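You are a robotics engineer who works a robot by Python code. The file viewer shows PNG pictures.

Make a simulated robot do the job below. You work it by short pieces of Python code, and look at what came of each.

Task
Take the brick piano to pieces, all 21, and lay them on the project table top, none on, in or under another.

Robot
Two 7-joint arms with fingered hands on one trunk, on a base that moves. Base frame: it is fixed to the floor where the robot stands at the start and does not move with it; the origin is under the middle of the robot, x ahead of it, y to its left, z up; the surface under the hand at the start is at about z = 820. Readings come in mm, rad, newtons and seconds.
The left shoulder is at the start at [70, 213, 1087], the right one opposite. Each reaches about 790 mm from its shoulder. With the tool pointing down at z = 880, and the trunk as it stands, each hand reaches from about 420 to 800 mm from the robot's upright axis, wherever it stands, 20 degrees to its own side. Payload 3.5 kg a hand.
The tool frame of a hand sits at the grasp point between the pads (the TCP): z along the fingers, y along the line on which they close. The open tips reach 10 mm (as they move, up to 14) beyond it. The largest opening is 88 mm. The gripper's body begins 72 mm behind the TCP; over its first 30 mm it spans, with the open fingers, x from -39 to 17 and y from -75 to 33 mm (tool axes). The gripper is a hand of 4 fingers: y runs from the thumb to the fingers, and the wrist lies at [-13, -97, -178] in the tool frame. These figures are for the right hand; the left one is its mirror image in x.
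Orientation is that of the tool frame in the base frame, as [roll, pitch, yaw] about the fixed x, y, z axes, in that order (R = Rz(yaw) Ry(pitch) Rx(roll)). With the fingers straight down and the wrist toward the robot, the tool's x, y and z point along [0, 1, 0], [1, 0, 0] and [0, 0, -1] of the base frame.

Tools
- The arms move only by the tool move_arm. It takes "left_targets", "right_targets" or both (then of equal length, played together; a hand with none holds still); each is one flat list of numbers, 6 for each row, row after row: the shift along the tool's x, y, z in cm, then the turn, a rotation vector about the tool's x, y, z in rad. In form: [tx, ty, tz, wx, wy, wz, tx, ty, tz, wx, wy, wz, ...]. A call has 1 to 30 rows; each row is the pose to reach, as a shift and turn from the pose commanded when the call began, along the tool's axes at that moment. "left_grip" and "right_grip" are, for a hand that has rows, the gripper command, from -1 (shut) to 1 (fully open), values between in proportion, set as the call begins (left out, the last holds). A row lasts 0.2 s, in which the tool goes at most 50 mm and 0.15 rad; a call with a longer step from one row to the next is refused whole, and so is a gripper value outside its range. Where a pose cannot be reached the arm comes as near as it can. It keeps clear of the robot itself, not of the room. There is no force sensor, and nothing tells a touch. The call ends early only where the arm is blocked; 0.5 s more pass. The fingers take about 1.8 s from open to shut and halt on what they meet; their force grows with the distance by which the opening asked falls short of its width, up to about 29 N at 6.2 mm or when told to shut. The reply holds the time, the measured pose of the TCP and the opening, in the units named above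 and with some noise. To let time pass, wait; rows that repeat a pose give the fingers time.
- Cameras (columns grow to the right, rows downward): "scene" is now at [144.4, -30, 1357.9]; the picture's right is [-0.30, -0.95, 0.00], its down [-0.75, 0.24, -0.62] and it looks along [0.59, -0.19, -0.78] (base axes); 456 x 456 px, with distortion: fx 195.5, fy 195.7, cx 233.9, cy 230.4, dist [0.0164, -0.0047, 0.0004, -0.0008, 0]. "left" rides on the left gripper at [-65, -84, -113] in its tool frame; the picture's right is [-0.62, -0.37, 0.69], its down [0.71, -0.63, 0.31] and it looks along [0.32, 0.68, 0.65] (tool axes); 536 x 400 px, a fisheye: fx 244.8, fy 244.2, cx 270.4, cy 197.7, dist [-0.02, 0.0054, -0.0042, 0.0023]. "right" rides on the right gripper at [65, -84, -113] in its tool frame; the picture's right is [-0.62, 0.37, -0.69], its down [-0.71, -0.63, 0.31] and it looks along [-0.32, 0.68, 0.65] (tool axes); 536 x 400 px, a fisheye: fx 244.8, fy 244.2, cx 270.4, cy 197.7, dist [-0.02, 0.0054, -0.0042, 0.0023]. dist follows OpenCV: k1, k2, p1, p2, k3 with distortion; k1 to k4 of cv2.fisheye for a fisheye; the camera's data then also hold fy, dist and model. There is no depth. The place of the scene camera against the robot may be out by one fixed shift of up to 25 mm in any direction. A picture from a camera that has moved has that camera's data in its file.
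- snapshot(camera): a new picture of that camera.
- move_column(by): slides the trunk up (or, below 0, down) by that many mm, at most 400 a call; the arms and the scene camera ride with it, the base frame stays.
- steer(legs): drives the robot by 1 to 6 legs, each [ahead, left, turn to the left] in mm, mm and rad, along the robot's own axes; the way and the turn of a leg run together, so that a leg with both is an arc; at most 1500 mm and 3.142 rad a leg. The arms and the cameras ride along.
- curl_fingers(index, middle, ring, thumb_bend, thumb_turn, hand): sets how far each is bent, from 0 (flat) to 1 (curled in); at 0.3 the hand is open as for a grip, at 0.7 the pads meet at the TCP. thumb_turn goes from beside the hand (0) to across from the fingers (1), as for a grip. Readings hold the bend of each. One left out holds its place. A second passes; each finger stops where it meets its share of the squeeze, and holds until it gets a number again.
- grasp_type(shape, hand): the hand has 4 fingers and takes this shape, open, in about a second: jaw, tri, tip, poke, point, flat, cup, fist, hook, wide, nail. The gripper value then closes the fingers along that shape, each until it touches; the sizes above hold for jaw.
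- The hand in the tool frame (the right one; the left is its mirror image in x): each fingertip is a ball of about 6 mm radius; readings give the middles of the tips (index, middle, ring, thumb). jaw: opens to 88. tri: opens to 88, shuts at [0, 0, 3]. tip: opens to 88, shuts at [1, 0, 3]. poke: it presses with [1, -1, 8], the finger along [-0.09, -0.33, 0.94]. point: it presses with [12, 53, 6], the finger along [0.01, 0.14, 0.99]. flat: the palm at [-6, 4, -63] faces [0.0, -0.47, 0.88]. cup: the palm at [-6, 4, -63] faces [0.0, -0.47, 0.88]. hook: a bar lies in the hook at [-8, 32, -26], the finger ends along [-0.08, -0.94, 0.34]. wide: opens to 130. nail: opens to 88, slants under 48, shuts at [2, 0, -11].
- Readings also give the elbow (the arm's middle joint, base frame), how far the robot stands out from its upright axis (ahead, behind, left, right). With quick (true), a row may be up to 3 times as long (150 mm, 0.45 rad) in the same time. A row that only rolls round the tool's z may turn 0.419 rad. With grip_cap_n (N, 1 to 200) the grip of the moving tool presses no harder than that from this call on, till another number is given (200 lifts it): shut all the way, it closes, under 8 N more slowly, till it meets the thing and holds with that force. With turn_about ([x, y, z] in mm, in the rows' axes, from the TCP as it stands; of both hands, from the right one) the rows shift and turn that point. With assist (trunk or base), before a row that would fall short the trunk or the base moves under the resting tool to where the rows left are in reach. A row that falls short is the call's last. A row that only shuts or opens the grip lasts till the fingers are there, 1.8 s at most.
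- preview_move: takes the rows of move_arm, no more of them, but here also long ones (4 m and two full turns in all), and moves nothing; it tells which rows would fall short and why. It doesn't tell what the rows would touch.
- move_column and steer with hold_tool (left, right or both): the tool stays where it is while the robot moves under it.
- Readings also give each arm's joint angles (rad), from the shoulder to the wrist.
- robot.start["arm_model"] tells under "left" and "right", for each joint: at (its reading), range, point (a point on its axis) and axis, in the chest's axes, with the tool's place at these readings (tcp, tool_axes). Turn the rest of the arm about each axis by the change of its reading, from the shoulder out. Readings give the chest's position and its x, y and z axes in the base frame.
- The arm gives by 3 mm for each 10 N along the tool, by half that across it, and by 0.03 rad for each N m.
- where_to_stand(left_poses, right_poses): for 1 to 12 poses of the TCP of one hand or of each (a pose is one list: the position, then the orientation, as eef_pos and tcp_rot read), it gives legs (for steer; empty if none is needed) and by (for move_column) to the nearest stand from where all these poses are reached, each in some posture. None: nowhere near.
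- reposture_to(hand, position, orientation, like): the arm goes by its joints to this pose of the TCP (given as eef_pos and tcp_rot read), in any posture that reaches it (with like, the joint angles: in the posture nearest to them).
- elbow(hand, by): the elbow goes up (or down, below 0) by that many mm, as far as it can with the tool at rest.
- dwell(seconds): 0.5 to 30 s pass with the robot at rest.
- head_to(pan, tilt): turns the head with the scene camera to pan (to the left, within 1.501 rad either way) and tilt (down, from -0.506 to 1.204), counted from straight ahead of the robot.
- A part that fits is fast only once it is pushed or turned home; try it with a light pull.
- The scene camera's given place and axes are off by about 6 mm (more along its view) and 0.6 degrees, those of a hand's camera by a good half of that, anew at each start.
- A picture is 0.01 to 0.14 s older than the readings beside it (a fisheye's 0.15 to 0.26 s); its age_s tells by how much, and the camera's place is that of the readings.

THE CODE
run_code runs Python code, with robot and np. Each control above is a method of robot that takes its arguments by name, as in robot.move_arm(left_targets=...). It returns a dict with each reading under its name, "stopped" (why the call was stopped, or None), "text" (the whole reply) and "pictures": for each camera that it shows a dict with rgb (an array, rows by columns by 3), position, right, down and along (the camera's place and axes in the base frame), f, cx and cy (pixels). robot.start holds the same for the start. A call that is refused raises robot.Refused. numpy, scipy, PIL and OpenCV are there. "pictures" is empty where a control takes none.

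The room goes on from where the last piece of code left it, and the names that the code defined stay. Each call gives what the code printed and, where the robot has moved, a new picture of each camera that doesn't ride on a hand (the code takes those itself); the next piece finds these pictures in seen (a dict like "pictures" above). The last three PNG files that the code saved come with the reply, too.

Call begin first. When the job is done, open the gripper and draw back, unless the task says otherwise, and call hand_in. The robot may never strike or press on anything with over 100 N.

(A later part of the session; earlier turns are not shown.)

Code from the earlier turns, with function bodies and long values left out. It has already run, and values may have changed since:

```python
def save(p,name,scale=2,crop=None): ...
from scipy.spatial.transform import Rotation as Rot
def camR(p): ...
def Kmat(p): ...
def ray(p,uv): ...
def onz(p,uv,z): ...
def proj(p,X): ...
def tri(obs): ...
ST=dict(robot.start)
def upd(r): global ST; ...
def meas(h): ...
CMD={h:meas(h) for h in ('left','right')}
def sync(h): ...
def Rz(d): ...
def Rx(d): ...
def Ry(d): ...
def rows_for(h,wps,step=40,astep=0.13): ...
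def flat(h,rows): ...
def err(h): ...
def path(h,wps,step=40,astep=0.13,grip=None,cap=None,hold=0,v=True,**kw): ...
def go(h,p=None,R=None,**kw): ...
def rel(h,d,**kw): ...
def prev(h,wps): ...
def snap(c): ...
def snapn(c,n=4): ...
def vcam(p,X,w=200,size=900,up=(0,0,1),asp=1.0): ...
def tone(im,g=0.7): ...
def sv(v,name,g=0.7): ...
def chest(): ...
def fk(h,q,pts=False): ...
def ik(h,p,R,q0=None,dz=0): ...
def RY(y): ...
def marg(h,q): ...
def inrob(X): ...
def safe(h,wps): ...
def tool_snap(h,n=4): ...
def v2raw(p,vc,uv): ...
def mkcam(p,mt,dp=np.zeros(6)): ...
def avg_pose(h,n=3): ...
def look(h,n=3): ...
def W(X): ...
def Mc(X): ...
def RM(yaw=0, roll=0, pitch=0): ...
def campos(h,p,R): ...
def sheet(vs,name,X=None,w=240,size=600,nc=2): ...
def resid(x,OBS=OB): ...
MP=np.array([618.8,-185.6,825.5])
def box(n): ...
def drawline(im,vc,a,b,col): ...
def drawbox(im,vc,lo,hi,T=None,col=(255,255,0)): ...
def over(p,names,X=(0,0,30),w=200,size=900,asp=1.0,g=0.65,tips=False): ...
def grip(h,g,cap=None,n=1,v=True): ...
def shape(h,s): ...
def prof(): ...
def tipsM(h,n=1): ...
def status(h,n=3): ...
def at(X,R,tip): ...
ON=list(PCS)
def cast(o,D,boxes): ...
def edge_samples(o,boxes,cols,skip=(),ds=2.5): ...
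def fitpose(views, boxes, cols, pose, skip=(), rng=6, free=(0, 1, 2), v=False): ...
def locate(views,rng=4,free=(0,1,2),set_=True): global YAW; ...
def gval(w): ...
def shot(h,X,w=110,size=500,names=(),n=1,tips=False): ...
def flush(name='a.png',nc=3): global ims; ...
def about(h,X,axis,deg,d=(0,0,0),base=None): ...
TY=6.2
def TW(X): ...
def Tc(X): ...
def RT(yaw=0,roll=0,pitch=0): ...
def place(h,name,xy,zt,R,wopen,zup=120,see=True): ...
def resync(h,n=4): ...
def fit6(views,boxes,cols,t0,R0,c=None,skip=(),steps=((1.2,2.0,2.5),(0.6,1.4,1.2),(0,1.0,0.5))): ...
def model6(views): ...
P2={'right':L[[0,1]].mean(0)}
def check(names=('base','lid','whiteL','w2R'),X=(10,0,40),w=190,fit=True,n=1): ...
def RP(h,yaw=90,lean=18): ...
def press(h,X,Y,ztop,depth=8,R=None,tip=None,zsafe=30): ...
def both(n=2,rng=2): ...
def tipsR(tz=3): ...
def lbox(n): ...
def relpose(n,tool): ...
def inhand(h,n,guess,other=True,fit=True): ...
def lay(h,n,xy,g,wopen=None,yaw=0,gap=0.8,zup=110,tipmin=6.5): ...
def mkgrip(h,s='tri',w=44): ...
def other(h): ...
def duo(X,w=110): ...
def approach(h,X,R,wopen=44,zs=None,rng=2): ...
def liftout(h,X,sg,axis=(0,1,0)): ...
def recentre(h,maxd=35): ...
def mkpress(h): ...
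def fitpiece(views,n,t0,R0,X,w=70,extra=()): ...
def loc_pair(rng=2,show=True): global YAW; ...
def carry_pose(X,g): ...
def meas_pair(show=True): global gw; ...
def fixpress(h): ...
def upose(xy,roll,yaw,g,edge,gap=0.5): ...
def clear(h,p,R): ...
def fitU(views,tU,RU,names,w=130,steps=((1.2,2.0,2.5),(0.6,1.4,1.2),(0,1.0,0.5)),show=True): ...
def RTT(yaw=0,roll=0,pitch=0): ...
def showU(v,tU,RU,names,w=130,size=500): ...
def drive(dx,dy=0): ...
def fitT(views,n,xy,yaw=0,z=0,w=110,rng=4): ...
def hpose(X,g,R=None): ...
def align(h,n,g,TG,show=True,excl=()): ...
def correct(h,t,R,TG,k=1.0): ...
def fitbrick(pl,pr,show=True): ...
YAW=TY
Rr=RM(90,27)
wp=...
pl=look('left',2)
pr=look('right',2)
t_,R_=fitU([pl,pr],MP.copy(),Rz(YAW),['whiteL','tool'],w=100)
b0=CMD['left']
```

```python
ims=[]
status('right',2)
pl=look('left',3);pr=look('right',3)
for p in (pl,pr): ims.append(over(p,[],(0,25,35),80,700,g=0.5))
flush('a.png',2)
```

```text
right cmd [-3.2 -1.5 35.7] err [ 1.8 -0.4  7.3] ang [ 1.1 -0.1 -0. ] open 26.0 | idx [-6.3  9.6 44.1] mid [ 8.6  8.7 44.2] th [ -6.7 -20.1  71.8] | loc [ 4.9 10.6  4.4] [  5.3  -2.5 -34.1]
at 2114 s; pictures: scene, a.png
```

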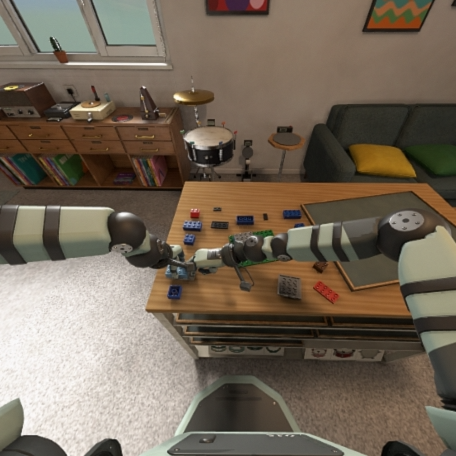

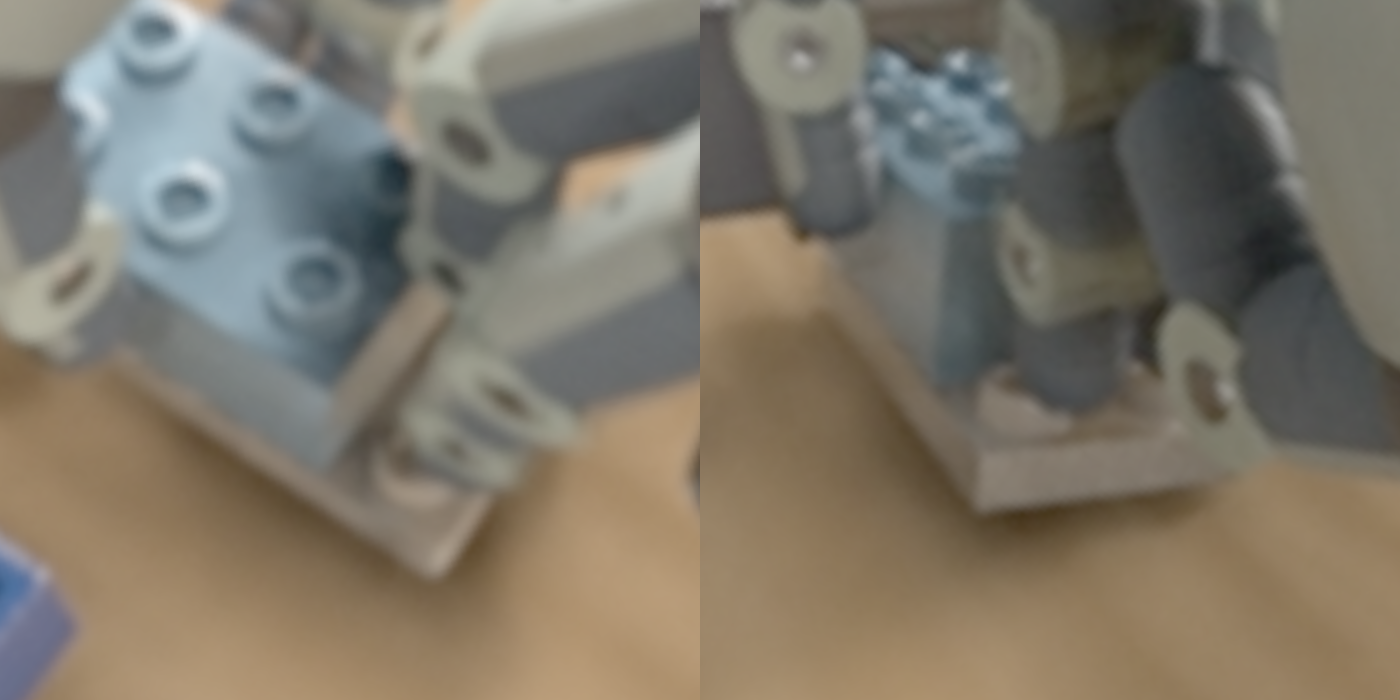

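```python
ims=[]
rel('right',(0,0,16),step=4,v=False)
go('left',*b0,step=2,astep=0.05,v=False)
grip('left',gval(44),n=3,v=False)
rel('right',Rz(YAW)@np.array([25,-25,15]),step=10,v=False)
P2['right']=fixpress('right')
rel('left',(0,0,22),step=8,v=False)
pl,pr=both(3,3)
for p in (pl,pr): ims.append(over(p,ON,(0,35,35),100,500,g=0.5))
for p in (pl,pr): ims.append(over(p,[],(0,25,35),70,500,g=0.5))
flush('a.png',2);print(Tc(MP))
```

```text
model moved [-0.4  4.6  0. ] yaw -3.13 score 0.23 pose [483.18, -26.33, 3.07, 794.66]
[-120.4  177.8  -25.4]
at 2128 s; pictures: scene, a.png
```

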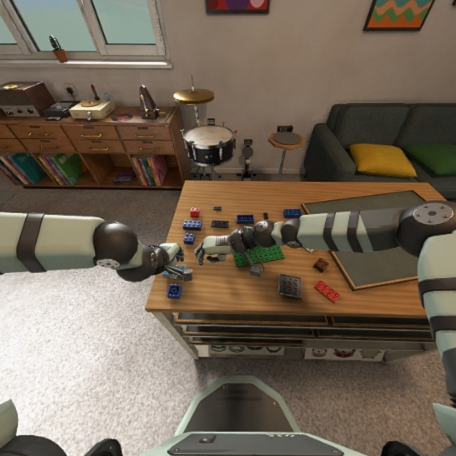

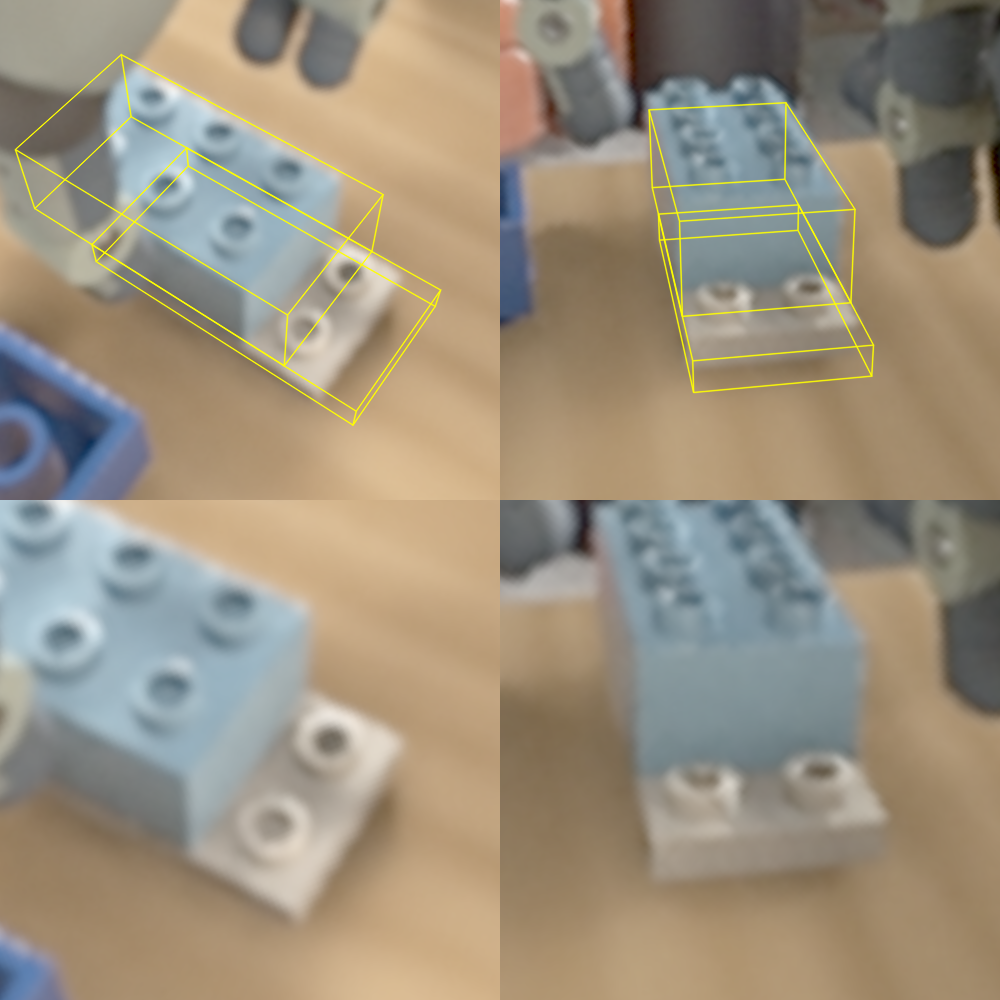

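```python
ims=[]
MP[:]=W((-1,9,0));locate([pl,pr],2);print(Tc(MP))
for p in (pl,pr): ims.append(over(p,ON,(0,35,35),100,500,g=0.5))
rel('right',Rz(YAW)@np.array([0,-50,15]),step=15,v=False)
Rk=RM(0,-3,11);Xk=np.array([0,44,41.5])
go('left',at(Xk+[0,0,18],Rk,(0,0,3)),Rk,step=8,v=False);resync('left',3)
go('left',at(Xk,Rk,(0,0,3)),Rk,step=5,v=False);status('left',1)
grip('left',gval(24),cap=6,n=6,v=False);status('left',1)
rel('left',Rz(TY)@np.array([8,-42,0.5]),step=6,v=False);MP[:]=MP+Rz(TY)@np.array([8,-42,0])
pl,pr=both(3,3)
for p in (pl,pr): ims.append(over(p,ON,(0,35,35),100,500,g=0.5))
flush('a.png',2);print(Tc(MP))
```

```text
model moved [ 1.3 -0.4  0. ] yaw 0.37 score 0.32 pose [483.02, -17.7, 3.44, 794.66]
[-119.6  186.4  -25.4]
left cmd [ 0.6 44.2 44.4] err [-0.7 -0.2 -2.3] ang [0.1 0.3 0.2] open 44.1 | idx [26.4 36.6 34. ] mid [26.5 50.6 33.2] th [-29.8  44.6  45.2] | loc [-7.1 27.6  3.1] [  0.6 -29.7   2.8]
left cmd [ 0.6 44.2 44.4] err [-0.6 -0.3 -2.1] ang [0.2 0.2 0.3] open 28.7 | idx [17.6 37.4 35.9] mid [17.9 50.5 35. ] th [-22.   43.3  44.2] | loc [-6.3 18.5  3.2] [ -0.5 -21.9   2.5]
model moved [ 0.5 -1.3  0. ] yaw 0.49 score 0.28 pose [496.09, -59.89, 3.93, 794.66]
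[-111.2  143.   -25.4]
at 2141 s; pictures: scene, a.png
```

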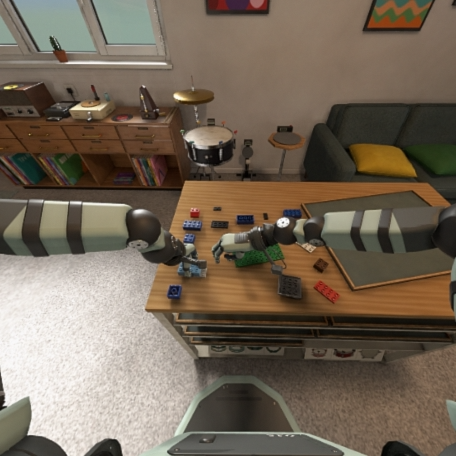

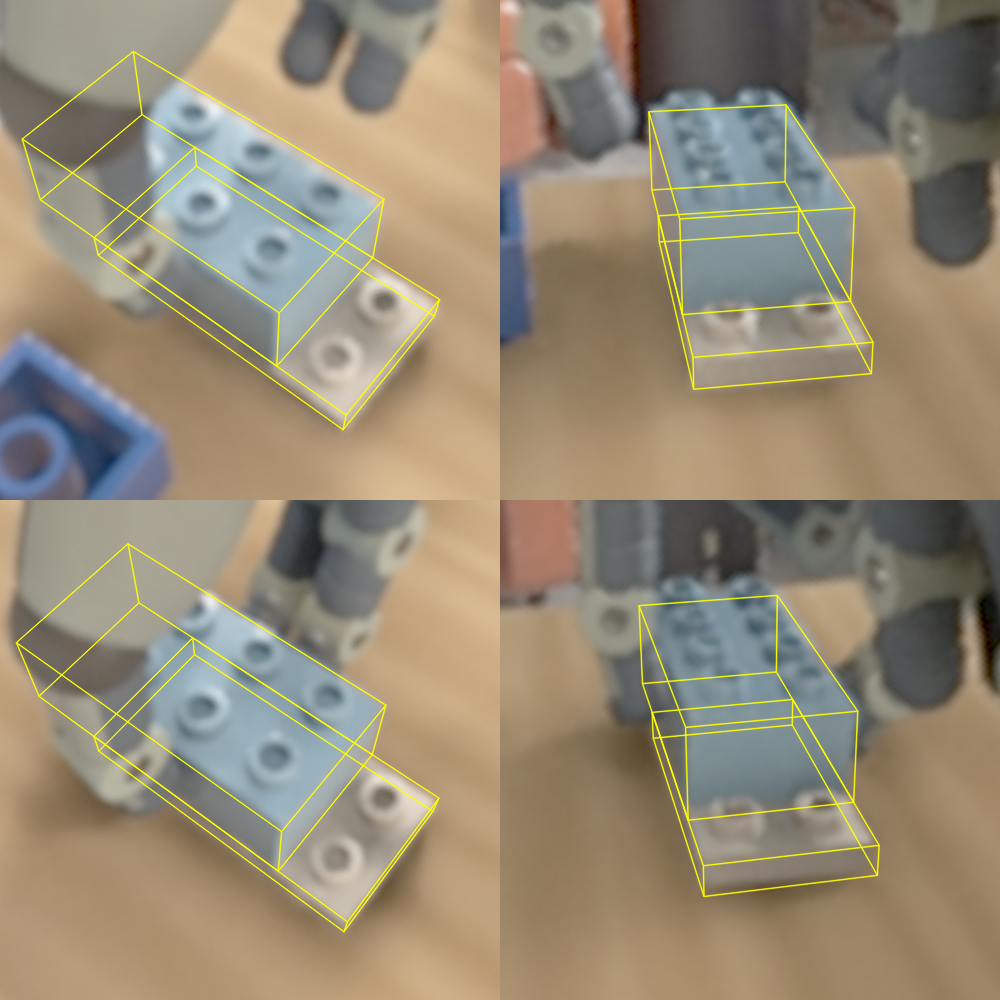

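```python
ims=[]
Rr=RM(90,22)
wp=[(at((-1.5,-5,65),Rr,P2['right']),Rr),(at((-1.5,5.5,51),Rr,P2['right']),Rr)];safe('right',wp);path('right',wp,step=12,v=False);resync('right',3)
go('right',at((-1.5,5.5,47),Rr,P2['right']),Rr,step=4,v=False)
rel('left',(0,0,2),v=False)
go('right',at((-1.5,5.5,42.3-9),Rr,P2['right']),Rr,step=5,v=False);status('right',1)
grip('left',gval(20),cap=200,n=3,v=False);status('left',1)
shot('left',(0,20,35),80,400)
tl_=avg_pose('left',1);gM=relpose('tool',tl_)
b0=CMD['left']
for a in (6,12):
    go('left',*about('left',(15.9,44,31.8),(0,1,0),a,(0,0,-1.2),base=b0),step=3,astep=0.06,v=False);status('left',1)
    shot('left',(0,20,35),80,400)
status('right',1);shot('right',(0,20,35),80,400)
flush('a.png',4)
```

```text
right cmd [-3.9 -3.  32.5] err [ 2.5 -3.4 10.2] ang [ 0.8 -0.6  0.1] open 24.4 | idx [-7.6  4.2 42.7] mid [ 6.9  0.9 42.3] th [ -6.7 -21.6  73.3] | loc [6.2 9.8 4.1] [  5.   -2.1 -34.1]
left cmd [ 0.5 45.5 46.9] err [ 0.5 -0.9 -0.8] ang [ 0.2 -0.1  0.4] open 24.2 | idx [19.6 36.9 39.5] mid [18.8 51.8 38.1] th [-19.6  45.1  48.3] | loc [-7.4 19.6  3.3] [  0.3 -20.6   1.8]
left cmd [ 2.1 45.5 47.3] err [ 2.4  2.1 -1.6] ang [ 0.1 -0.1  0.4] open 23.6 | idx [21.  40.5 38. ] mid [19.6 55.  37.6] th [-16.4  49.2  49. ] | loc [-6.8 18.1  2.8] [  1.5 -21.    2.8]
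left cmd [ 3.9 45.5 48.6] err [ 1.1  1.6 -0.8] ang [ 0.1 -0.2  0.4] open 23.4 | idx [20.  40.6 38.4] mid [20.6 53.5 36.8] th [-15.   48.3  54.3] | loc [-6.1 17.5  3.2] [  1.1 -21.    1.8]
right cmd [-3.9 -3.  32.5] err [ 4.1 -4.   1.2] ang [-0.3 -0.5 -0.3] open 22.9 | idx [-6.5  0.3 34.1] mid [ 9.3  0.3 33.6] th [ -5.2 -22.7  64.3] | loc [6.8 6.9 2.3] [  5.1  -3.3 -34.2]
at 2154 s; pictures: scene, a.png
```

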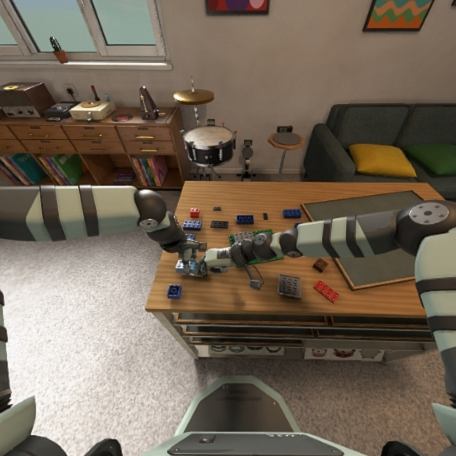

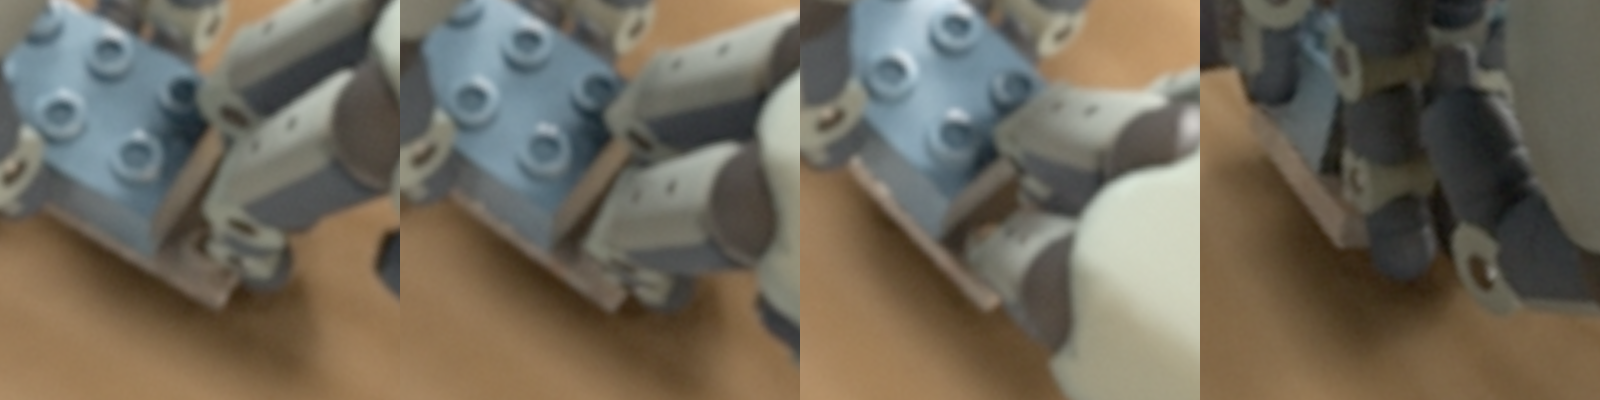

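```python
ims=[]
rel('right',Rz(YAW)@np.array([0,-5,6]),step=3,v=False);rel('right',Rz(YAW)@np.array([0,-5,14]),step=6,v=False)
go('left',*b0,step=2,astep=0.06,v=False);rel('left',(0,0,-1.5),v=False)
grip('left',gval(44),n=3,v=False)
rel('right',Rz(YAW)@np.array([25,-20,12]),step=10,v=False)
P2['right']=fixpress('right')
rel('left',(0,0,20),step=8,v=False)
pl,pr=both(3,5);locate([pl,pr],2)
for p in (pl,pr): ims.append(over(p,ON,(0,35,35),100,500,g=0.5))
for p in (pl,pr): ims.append(over(p,[],(0,25,35),70,500,g=0.5))
flush('a.png',2);print(Tc(MP))
```

```text
model moved [-1.2  2.   0. ] yaw -1.17 score 0.31 pose [494.74, -57.95, 2.76, 794.66]
model moved [-0.  0.  0.] yaw -0.02 score 0.31 pose [494.73, -57.93, 2.74, 794.66]
[-112.4  145.1  -25.4]
at 2170 s; pictures: scene, a.png
```

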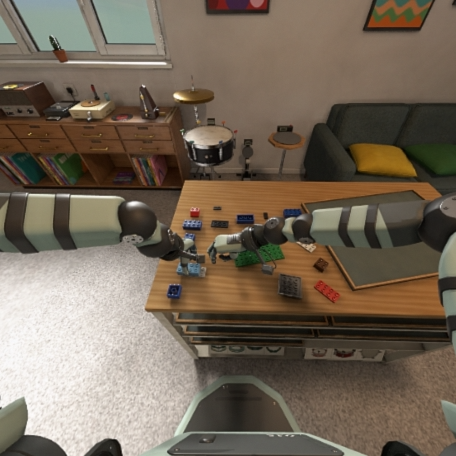

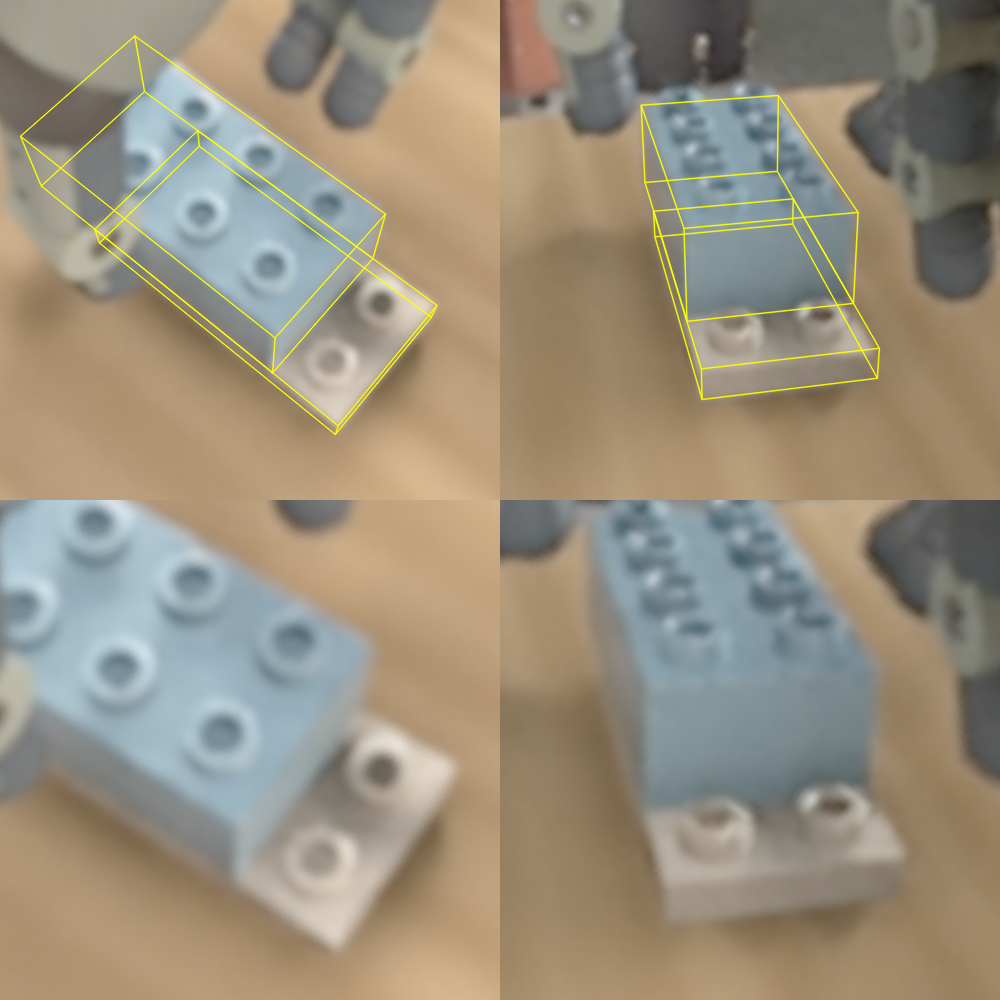

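```python
ims=[]
Rk=RM(0,-3,11);Xk=np.array([0,46,42.0])
go('left',at(Xk+[0,0,12],Rk,(0,0,3)),Rk,step=8,v=False);resync('left',3)
go('left',at(Xk,Rk,(0,0,3)),Rk,step=5,v=False);E,T,L=status('left',1)
rel('left',-Rz(YAW)@E*[1,1,1],v=False)
grip('left',gval(24),cap=8,n=6,v=False);status('left',1)
Rr=RM(90,26)
wp=[(at((-1.5,-5,65),Rr,P2['right']),Rr),(at((-1.5,6.5,52),Rr,P2['right']),Rr)];safe('right',wp);path('right',wp,step=12,v=False);resync('right',3)
go('right',at((-1.5,8,44),Rr,P2['right']),Rr,step=4,v=False);status('right',1)
go('right',at((-3.7,11,42.3-9),Rr,P2['right']),Rr,step=5,v=False);E,T,L=status('right',1)
shot('left',(0,20,35),80,400)
if T[:2,1].min()>4.5:
    grip('left',gval(20),cap=200,n=2,v=False)
    tl_=avg_pose('left',1);gM=relpose('tool',tl_)
    b0=CMD['left']
    path('left',[about('left',(15.9,44,31.8),(0,1,0),a,(0,0,-1.0),base=b0) for a in (4,8,12)],step=5,astep=0.08,v=False)
    shot('left',(0,20,35),80,400);status('left',1);status('right',1);shot('right',(0,20,35),80,400)
flush('a.png',3)
```

```text
left cmd [ 0.6 46.2 44.9] err [ 0.3 -0.8  0.1] ang [-0.  0. -0.] open 44.0 | idx [27.8 38.3 36.9] mid [27.6 52.7 36. ] th [-28.   47.   48.3] | loc [-6.6 28.1  3.2] [  1.5 -29.    2.2]
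left cmd [ 0.3 47.  44.8] err [ 0.  -0.  -0.3] ang [0.  0.1 0. ] open 27.0 | idx [18.1 39.5 38.1] mid [18.  54.6 37.2] th [-21.6  47.2  46.6] | loc [-7.1 18.8  3.3] [  0.1 -21.9   2.2]
right cmd [-3.6 -1.3 44.5] err [ 0.7 -0.3 -0.6] ang [0.3 0.3 0.2] open 24.3 | idx [-8.1  7.3 43.1] mid [ 7.2  6.6 44.8] th [ -8.2 -19.1  72.5] | loc [5.2 7.7 4.7] [  5.5  -2.9 -33.4]
right cmd [-5.8  1.7 33.8] err [ 3.1 -3.   7.4] ang [ 0.9 -0.3 -0.6] open 23.0 | idx [-7.   7.2 41.7] mid [ 5.   6.5 42.8] th [ -7.3 -20.5  70.3] | loc [4.4 7.9 3.3] [  4.2  -3.9 -34.7]
left cmd [ 3.4 47.  46.8] err [ 0.7  0.8 -1.1] ang [ 0.2 -0.3 -0.1] open 22.7 | idx [18.7 40.5 35.5] mid [20.4 55.1 36.1] th [-17.1  47.2  51.5] | loc [-6.9 17.5  4.1] [ -0.7 -21.7   2.9]
right cmd [-5.8  1.7 33.8] err [ 3.6 -2.3  9.7] ang [ 1.2 -0.5 -0.4] open 24.4 | idx [-7.2  9.3 43.8] mid [ 9.   9.2 42.8] th [ -7.3 -17.3  72.9] | loc [5.1 8.9 4.1] [  4.8  -1.4 -33.9]
at 2188 s; pictures: scene, a.png
```

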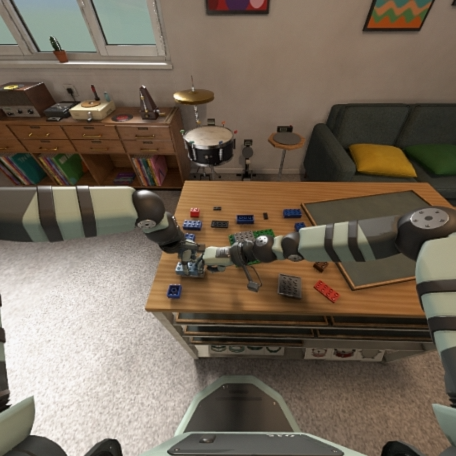

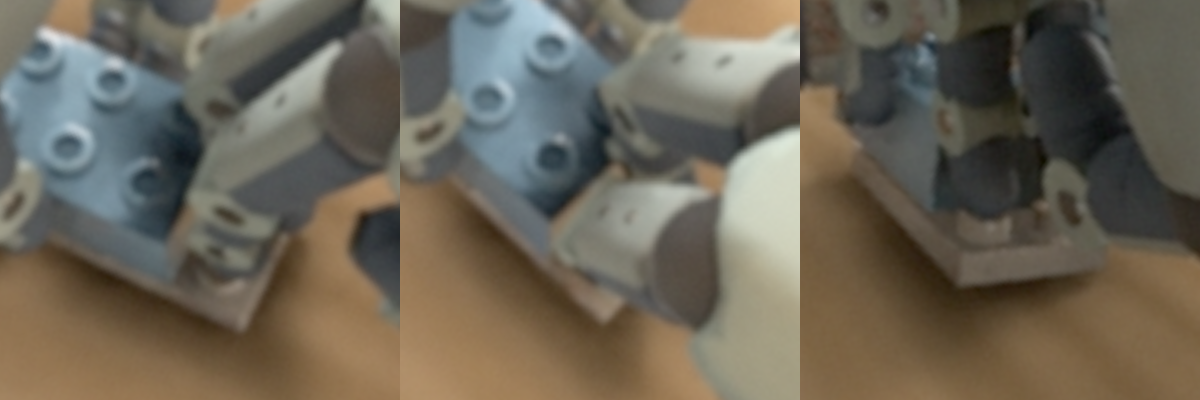

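```python
ims=[]
pl=look('left',2);pr=look('right',3)
for p in (pl,pr): ims.append(over(p,[],(-8,25,35),60,700,g=0.45))
for p in (pl,pr): ims.append(over(p,ON,(-8,25,35),60,700,g=0.45))
flush('a.png',2);status('right',1);status('left',1)
```

```text
right cmd [-5.8  1.7 33.8] err [ 3.5 -2.4  9.8] ang [ 1.2 -0.5 -0.3] open 23.9 | idx [-6.6  8.5 44.6] mid [ 8.9  9.1 42.9] th [ -7.7 -18.7  72.7] | loc [4.4 8.6 3.2] [  5.1  -2.7 -34.2]
left cmd [ 3.4 47.  46.8] err [ 0.4  0.5 -1. ] ang [ 0.1 -0.3 -0.2] open 22.2 | idx [18.4 41.1 35.2] mid [19.1 53.9 35.3] th [-17.9  47.8  51.4] | loc [-6.  17.7  4.5] [  0.2 -22.1   3.2]
at 2191 s; pictures: scene, a.png
```

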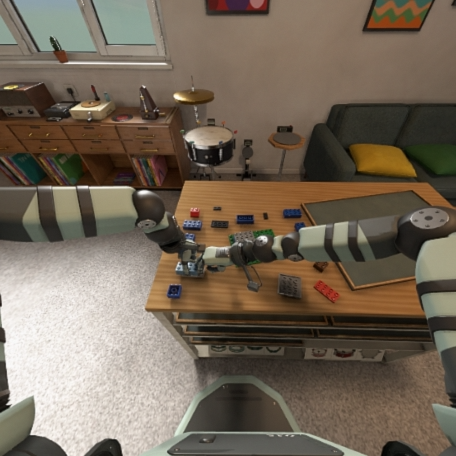

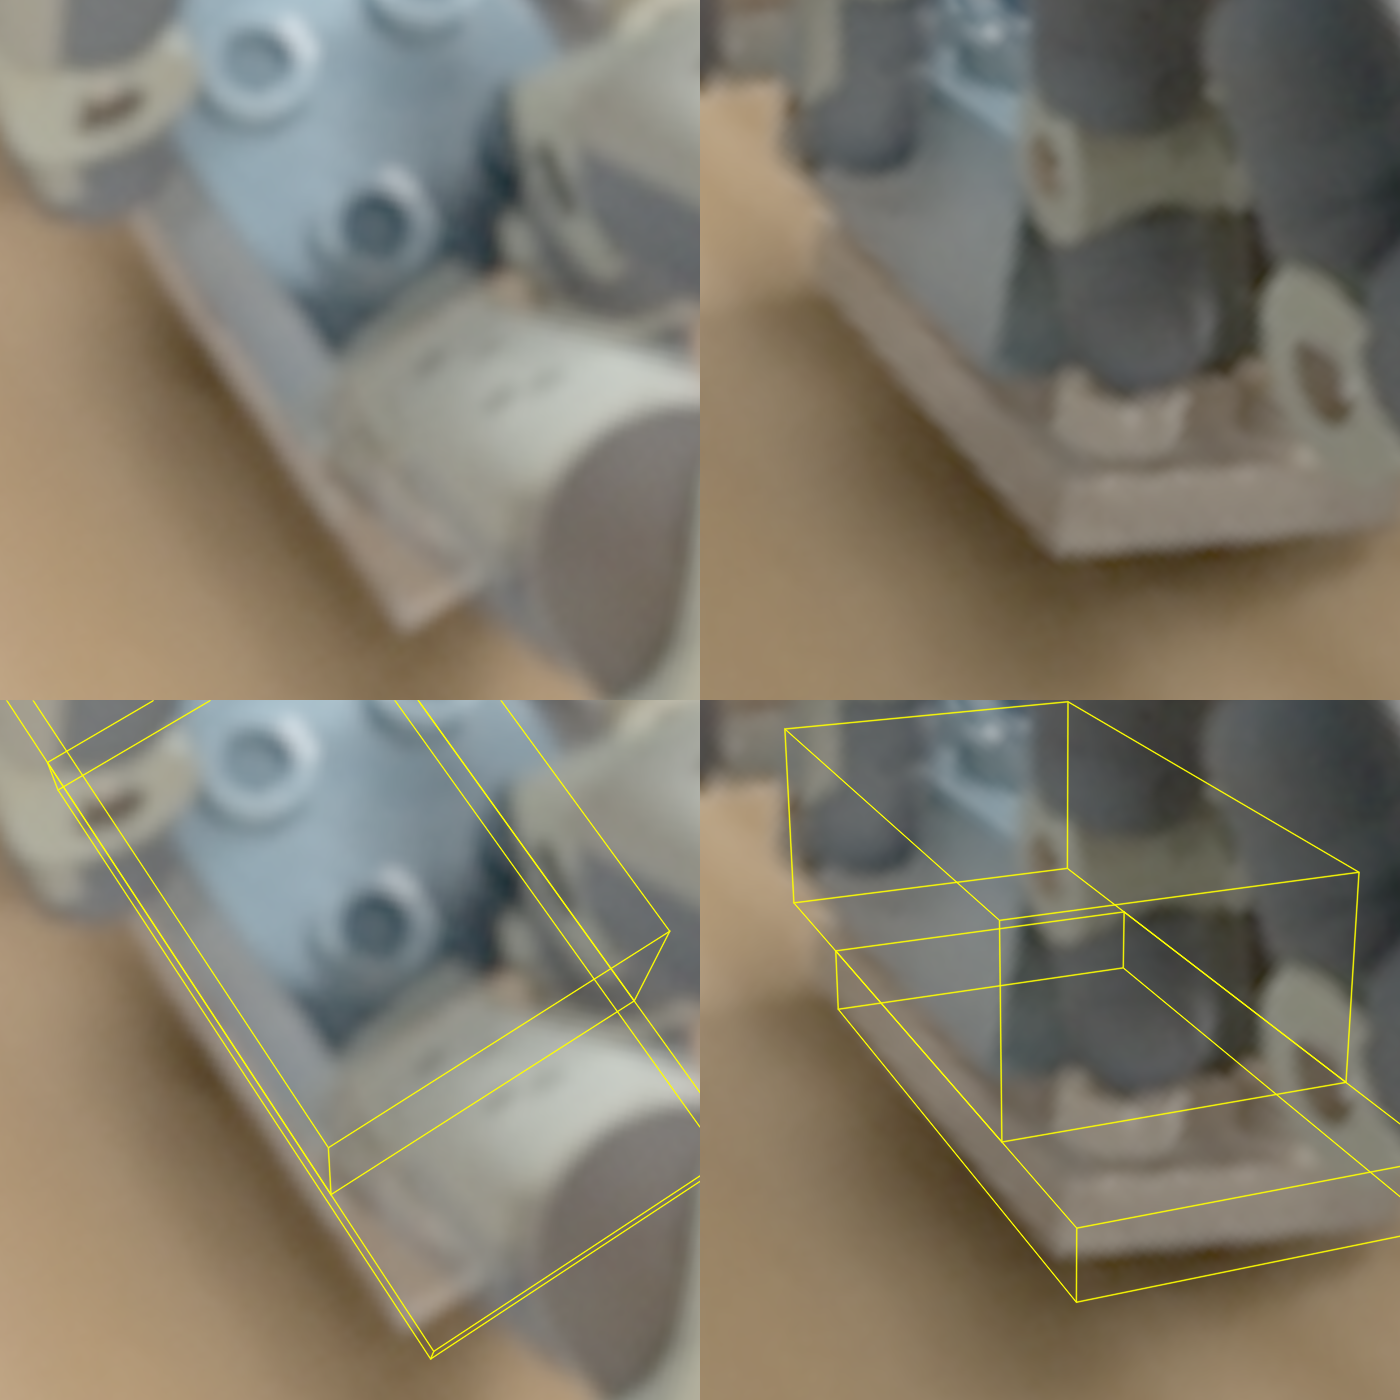

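```python
ims=[]
rel('right',Rz(YAW)@np.array([-3,1.0,-4.5]),step=2,v=False);status('right',1);status('left',1)
pl=look('left',1);pr=look('right',2)
for p in (pl,pr): ims.append(over(p,[],(-8,25,35),60,600,g=0.45))
flush('a.png',2)
```

```text
right cmd [-8.8  2.7 29.3] err [ 5.7 -1.4 15.6] ang [ 1.5 -0.8 -0.6] open 23.0 | idx [-8.   9.5 45.2] mid [ 7.8 10.  43.2] th [ -8.3 -16.8  73.6] | loc [5.  7.5 3.4] [  4.6  -2.8 -33.9]
left cmd [ 3.4 47.  46.8] err [ 0.2  0.4 -1. ] ang [ 0.2 -0.3 -0.2] open 22.9 | idx [18.2 40.4 35.2] mid [19.3 55.  35.1] th [-18.1  47.7  51.4] | loc [-6.6 17.7  4.5] [  0.2 -22.1   3.2]
at 2195 s; pictures: scene, a.png
```

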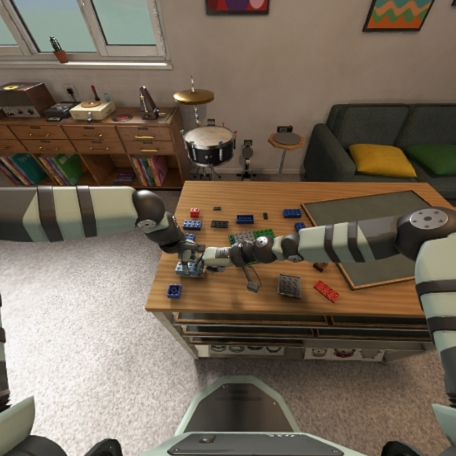

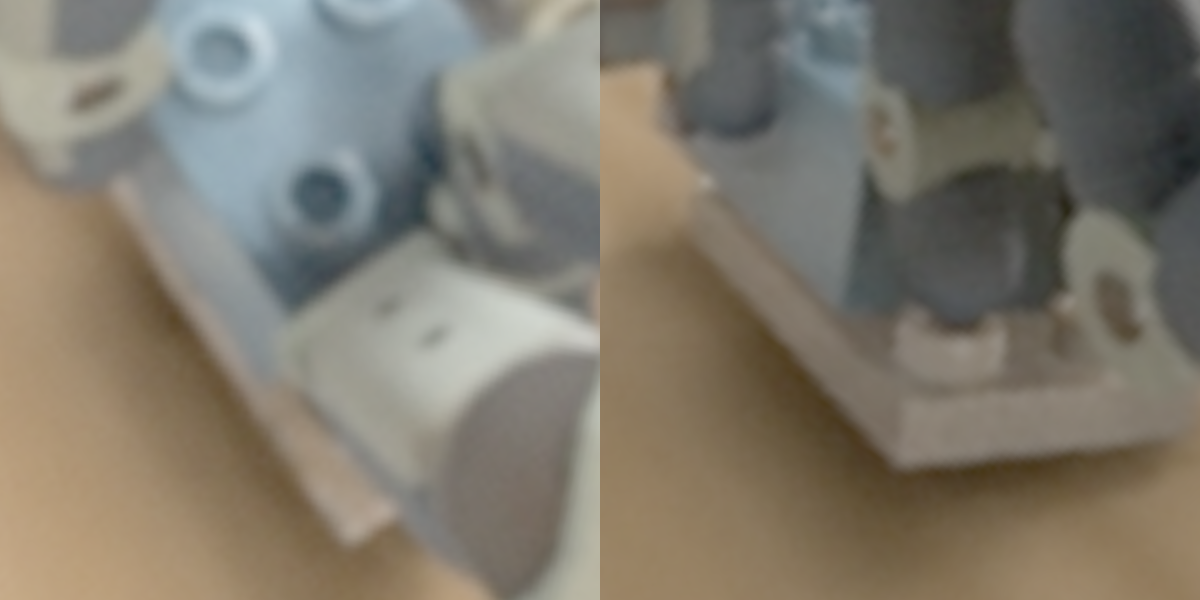

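```python
ims=[]
pl=look('left',1);pr=look('right',2)
ims.append(over(pr,[],(10,-30,35),140,700,g=0.45));ims.append(over(pl,[],(0,-30,50),200,700,g=0.6))
flush('a.png',2)
rel('right',Rz(YAW)@np.array([3,-1.0,7]),step=2,v=False);status('right',1);status('left',1)
```

```text
right cmd [-5.8  1.7 36.3] err [2.1 0.2 8.4] ang [ 0.7 -0.3 -0.2] open 24.4 | idx [-8.5 11.3 44.5] mid [ 7.6 10.3 43.3] th [ -8.6 -15.8  74. ] | loc [4.8 8.3 4.3] [  4.6  -2.6 -34.2]
left cmd [ 3.4 47.  46.8] err [0.7 1.2 0.1] ang [ 0.  -0.1 -0.3] open 23.7 | idx [19.7 40.5 36.6] mid [19.3 55.5 35.7] th [-18.3  48.1  52.8] | loc [-7.3 18.5  3.8] [ -0.2 -22.9   3.3]
at 2199 s; pictures: scene, a.png
```

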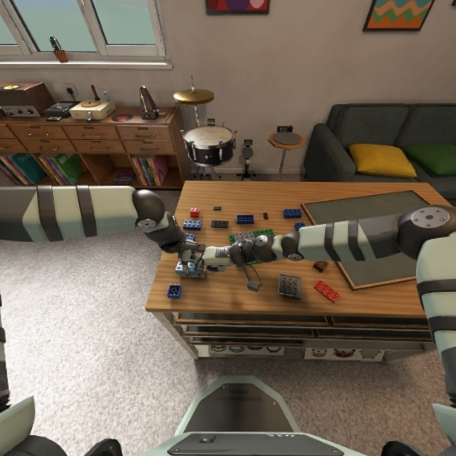

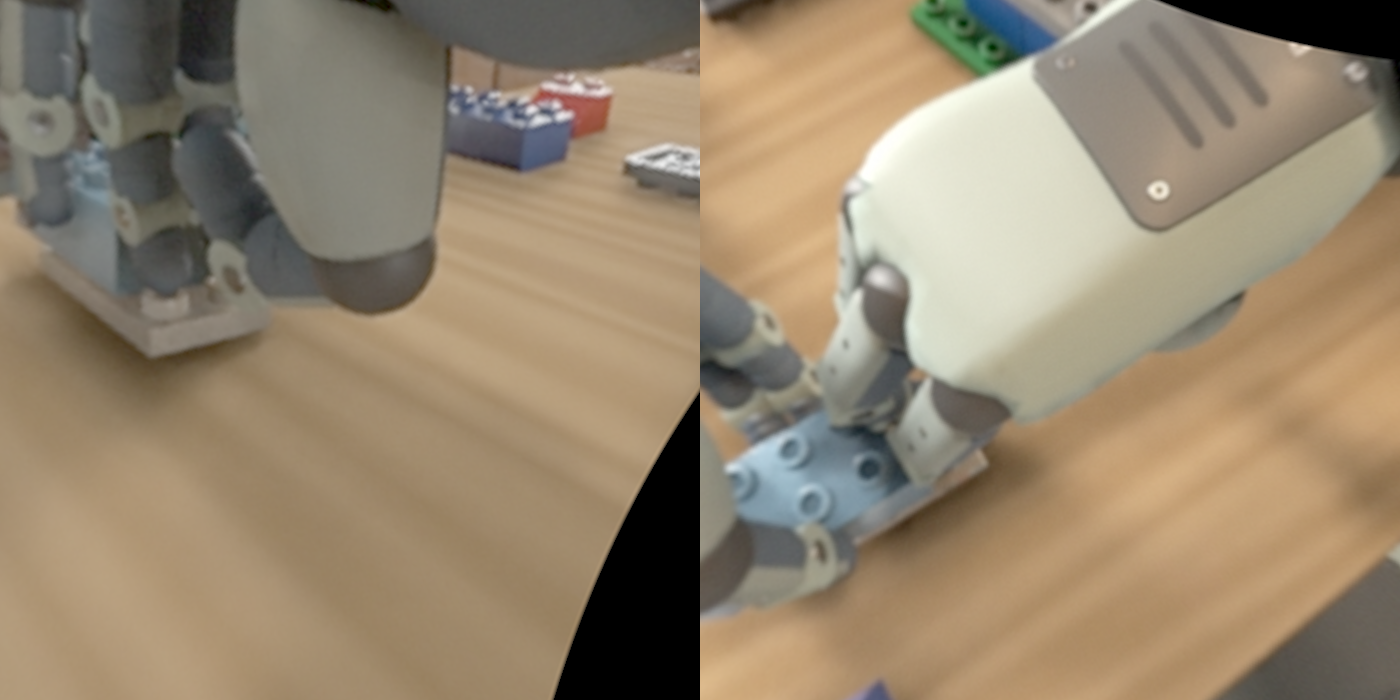

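```python
ims=[]
rel('right',(0,0,7),step=3,v=False);rel('right',Rz(YAW)@np.array([0,-2.5,2]),step=3,v=False)
go('right',*about('right',(-8,8,45),(0,1,0),-12),step=3,astep=0.06,v=False);E,T,L=status('right',2);print(L[:2])
d=np.array([-8,8.3,45.5])-T[0];rel('right',Rz(YAW)@d,step=3,v=False)
rel('right',Rz(YAW)@np.array([-2.5,2.0,-11]),step=3,v=False);status('right',1);status('left',1)
pl=look('left',1);pr=look('right',2)
for p in (pl,pr): ims.append(over(p,[],(-8,25,35),60,600,g=0.45))
flush('a.png',2)
```

```text
right cmd [-5.9 -0.8 45.7] err [ 0.1 -0.7  1. ] ang [ 0.2  0.3 -0.3] open 23.9 | idx [-10.1   7.4  45.9] mid [ 7.6  9.2 42.3] th [-17.  -18.4  74.5] | loc [4.5 8.  3.8] [  5.2  -2.2 -33.9]
[[  4.5   8.    3.8]
 [-12.1   6.6  11. ]]
right cmd [-6.3  2.1 34.4] err [ 0.9 -2.3  8.6] ang [ 1.2 -0.4 -0.3] open 24.9 | idx [-10.6  10.8  44.8] mid [ 7.2 12.8 39.7] th [-16.8 -17.7  70.3] | loc [ 4.7 11.1  2.4] [  5.1  -2.3 -34. ]
left cmd [ 3.4 47.  46.8] err [-0.4 -0.3 -0.1] ang [-0.  -0.2 -0.4] open 23.7 | idx [18.9 39.  38. ] mid [18.7 54.  36.7] th [-18.1  47.1  52.2] | loc [-7.2 18.2  2.2] [  0.3 -21.5   3.1]
at 2208 s; pictures: scene, a.png
```

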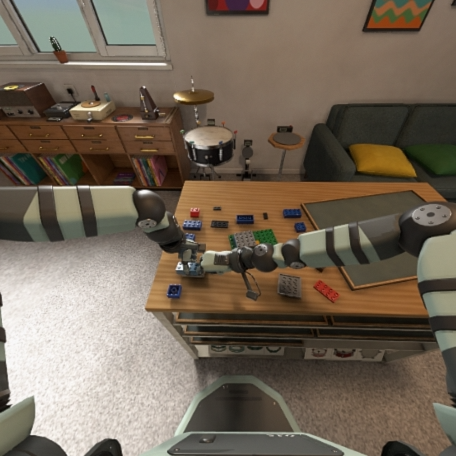

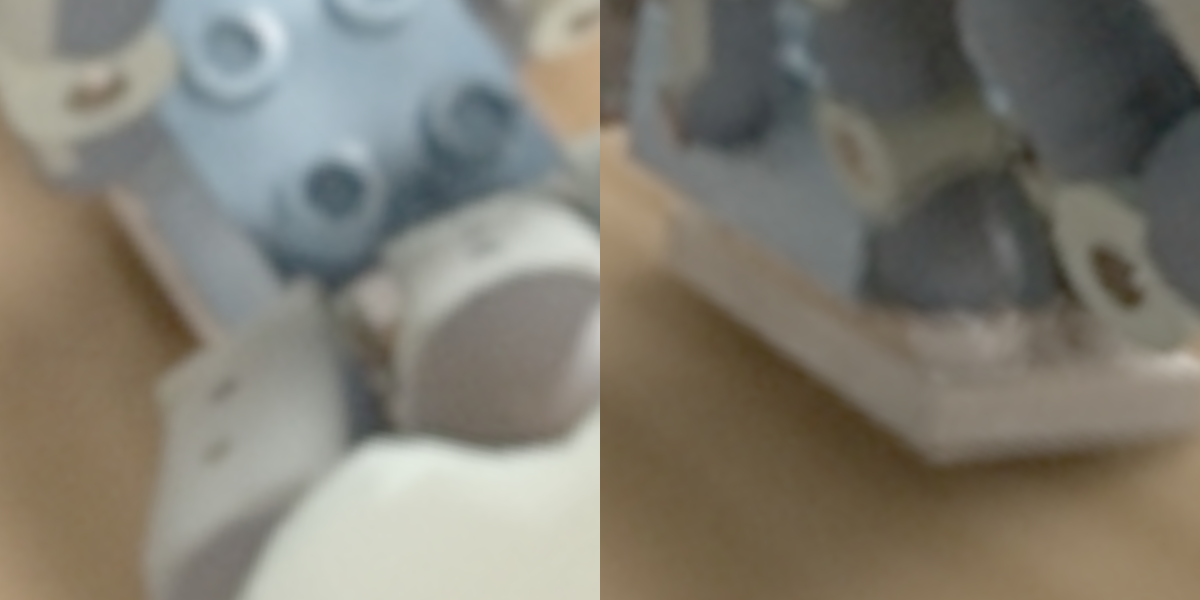

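```python
ims=[]
rel('right',Rz(YAW)@np.array([1,-3,12]),step=3,v=False);rel('right',Rz(YAW)@np.array([0,-15,15]),step=8,v=False)
go('left',*b0,step=2,astep=0.06,v=False);rel('left',(0,0,-1),v=False)
grip('left',gval(44),n=3,v=False)
Rr=RM(90,24,0)
go('right',at((20,-25,70),Rr,P2['right']),Rr,step=10,v=False)
upd(robot.curl_fingers(hand='right',index=0.6,middle=0.95));upd(robot.curl_fingers(hand='right',index=0.68));upd(robot.dwell(seconds=1.5))
print(ST['right_fingertips'],ST['right_bend']);P1=np.array(ST['right_fingertips'][0])
rel('left',(0,0,16),step=8,v=False)
pl,pr=both(3,4);locate([pl,pr],2)
for p in (pl,pr): ims.append(over(p,ON,(0,35,35),100,500,g=0.5))
flush('a.png',2);print(Tc(MP))
```

```text
[[4.7, 8.2, 3.2], [-8.1, -13.9, -27.5], [-21.3, -5.6, -46.5], [5.7, -2.4, -33.4]] [0.68, 0.88, 0.95, 1.0, 1.0]
model moved [-1.7  2.2  0. ] yaw -0.51 score 0.28 pose [492.92, -55.82, 2.23, 794.66]
model moved [-0. -0.  0.] yaw -0.02 score 0.28 pose [492.92, -55.83, 2.21, 794.66]
[-113.9  147.4  -25.4]
at 2224 s; pictures: scene, a.png
```

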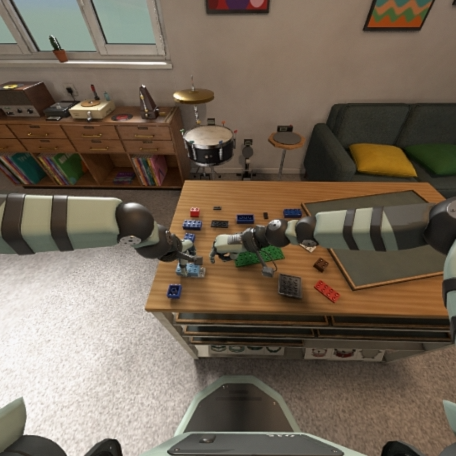

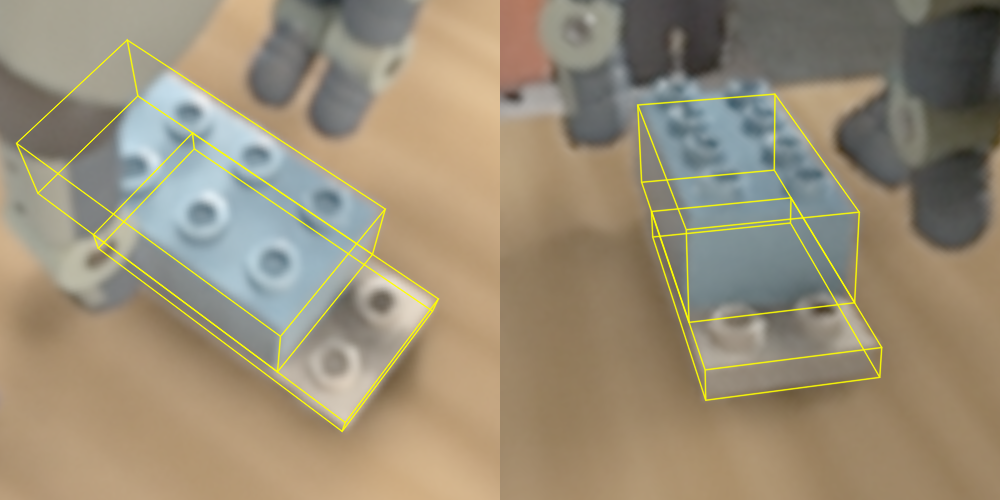

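```python
ims=[]
Rk=RM(0,-3,11);Xk=np.array([0,46,42.0])
go('left',at(Xk+[0,0,12],Rk,(0,0,3)),Rk,step=8,v=False);resync('left',3)
go('left',at(Xk,Rk,(0,0,3)),Rk,step=5,v=False);E,T,L=status('left',1)
rel('left',-Rz(YAW)@E,v=False)
grip('left',gval(24),cap=8,n=6,v=False)
wp=[(at((-8,-5,65),Rr,P1),Rr),(at((-8,6,52),Rr,P1),Rr)];safe('right',wp);path('right',wp,step=12,v=False);resync('right',3)
go('right',at((-8,7.5,44),Rr,P1),Rr,step=4,v=False);status('right',1)
go('right',at((-10,9.5,42.3-8),Rr,P1),Rr,step=5,v=False);E,T,L=status('right',1)
shot('right',(-8,25,35),70,450)
if T[0,1]>4.5 and T[0,2]>40:
    grip('left',gval(20),cap=200,n=2,v=False)
    tl_=avg_pose('left',1);gM=relpose('tool',tl_)
    b0=CMD['left']
    path('left',[about('left',(15.9,44,31.8),(0,1,0),a,(0,0,-1.0),base=b0) for a in (4,8,12)],step=5,astep=0.08,v=False)
    shot('right',(-8,25,35),70,450);status('left',1);status('right',1);shot('left',(-8,25,35),70,450)
flush('a.png',3)
```

```text
left cmd [ 0.6 46.2 44.9] err [-0.2  1.7 -1.7] ang [ 0.3 -0.2  0.2] open 43.8 | idx [27.4 39.6 34.8] mid [28.  54.2 34.2] th [-28.5  48.   45.6] | loc [-7.9 28.2  3.6] [  0.1 -28.8   3.1]
right cmd [-3.2 -1.2 43.6] err [-1.2 -0.8 -1.2] ang [-0.2 -0.   0. ] open 24.4 | idx [-9.2  6.7 42.7] mid [  4.1 -27.7  75.4] th [ -9.9 -17.7  71.9] | loc [4.7 8.2 3.2] [  5.7  -2.4 -33.4]
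right cmd [-5.2  0.8 33.9] err [0.1 0.2 8. ] ang [ 0.7 -0.1 -0.1] open 24.2 | idx [-10.1   8.3  41.5] mid [  3.3 -25.4  74.5] th [-10.7 -15.2  71.2] | loc [5.  6.6 3.4] [  5.7  -2.4 -33.4]
left cmd [ 4.2 44.5 48.5] err [ 0.5  1.2 -1.6] ang [0.1 0.1 0.1] open 23.1 | idx [20.3 39.2 37.4] mid [20.  52.2 36.6] th [-14.4  46.6  51.9] | loc [-6.2 18.1  2.9] [  0.9 -19.6   2.8]
right cmd [-5.2  0.8 33.9] err [-1.2  0.6  6.3] ang [0.9 0.  0.1] open 24.0 | idx [-11.8  10.7  41.6] mid [  2.1 -25.   72.7] th [-11.9 -14.9  69.4] | loc [5.3 9.1 2.6] [  5.7  -2.4 -33.4]
at 2242 s; pictures: scene, a.png
```

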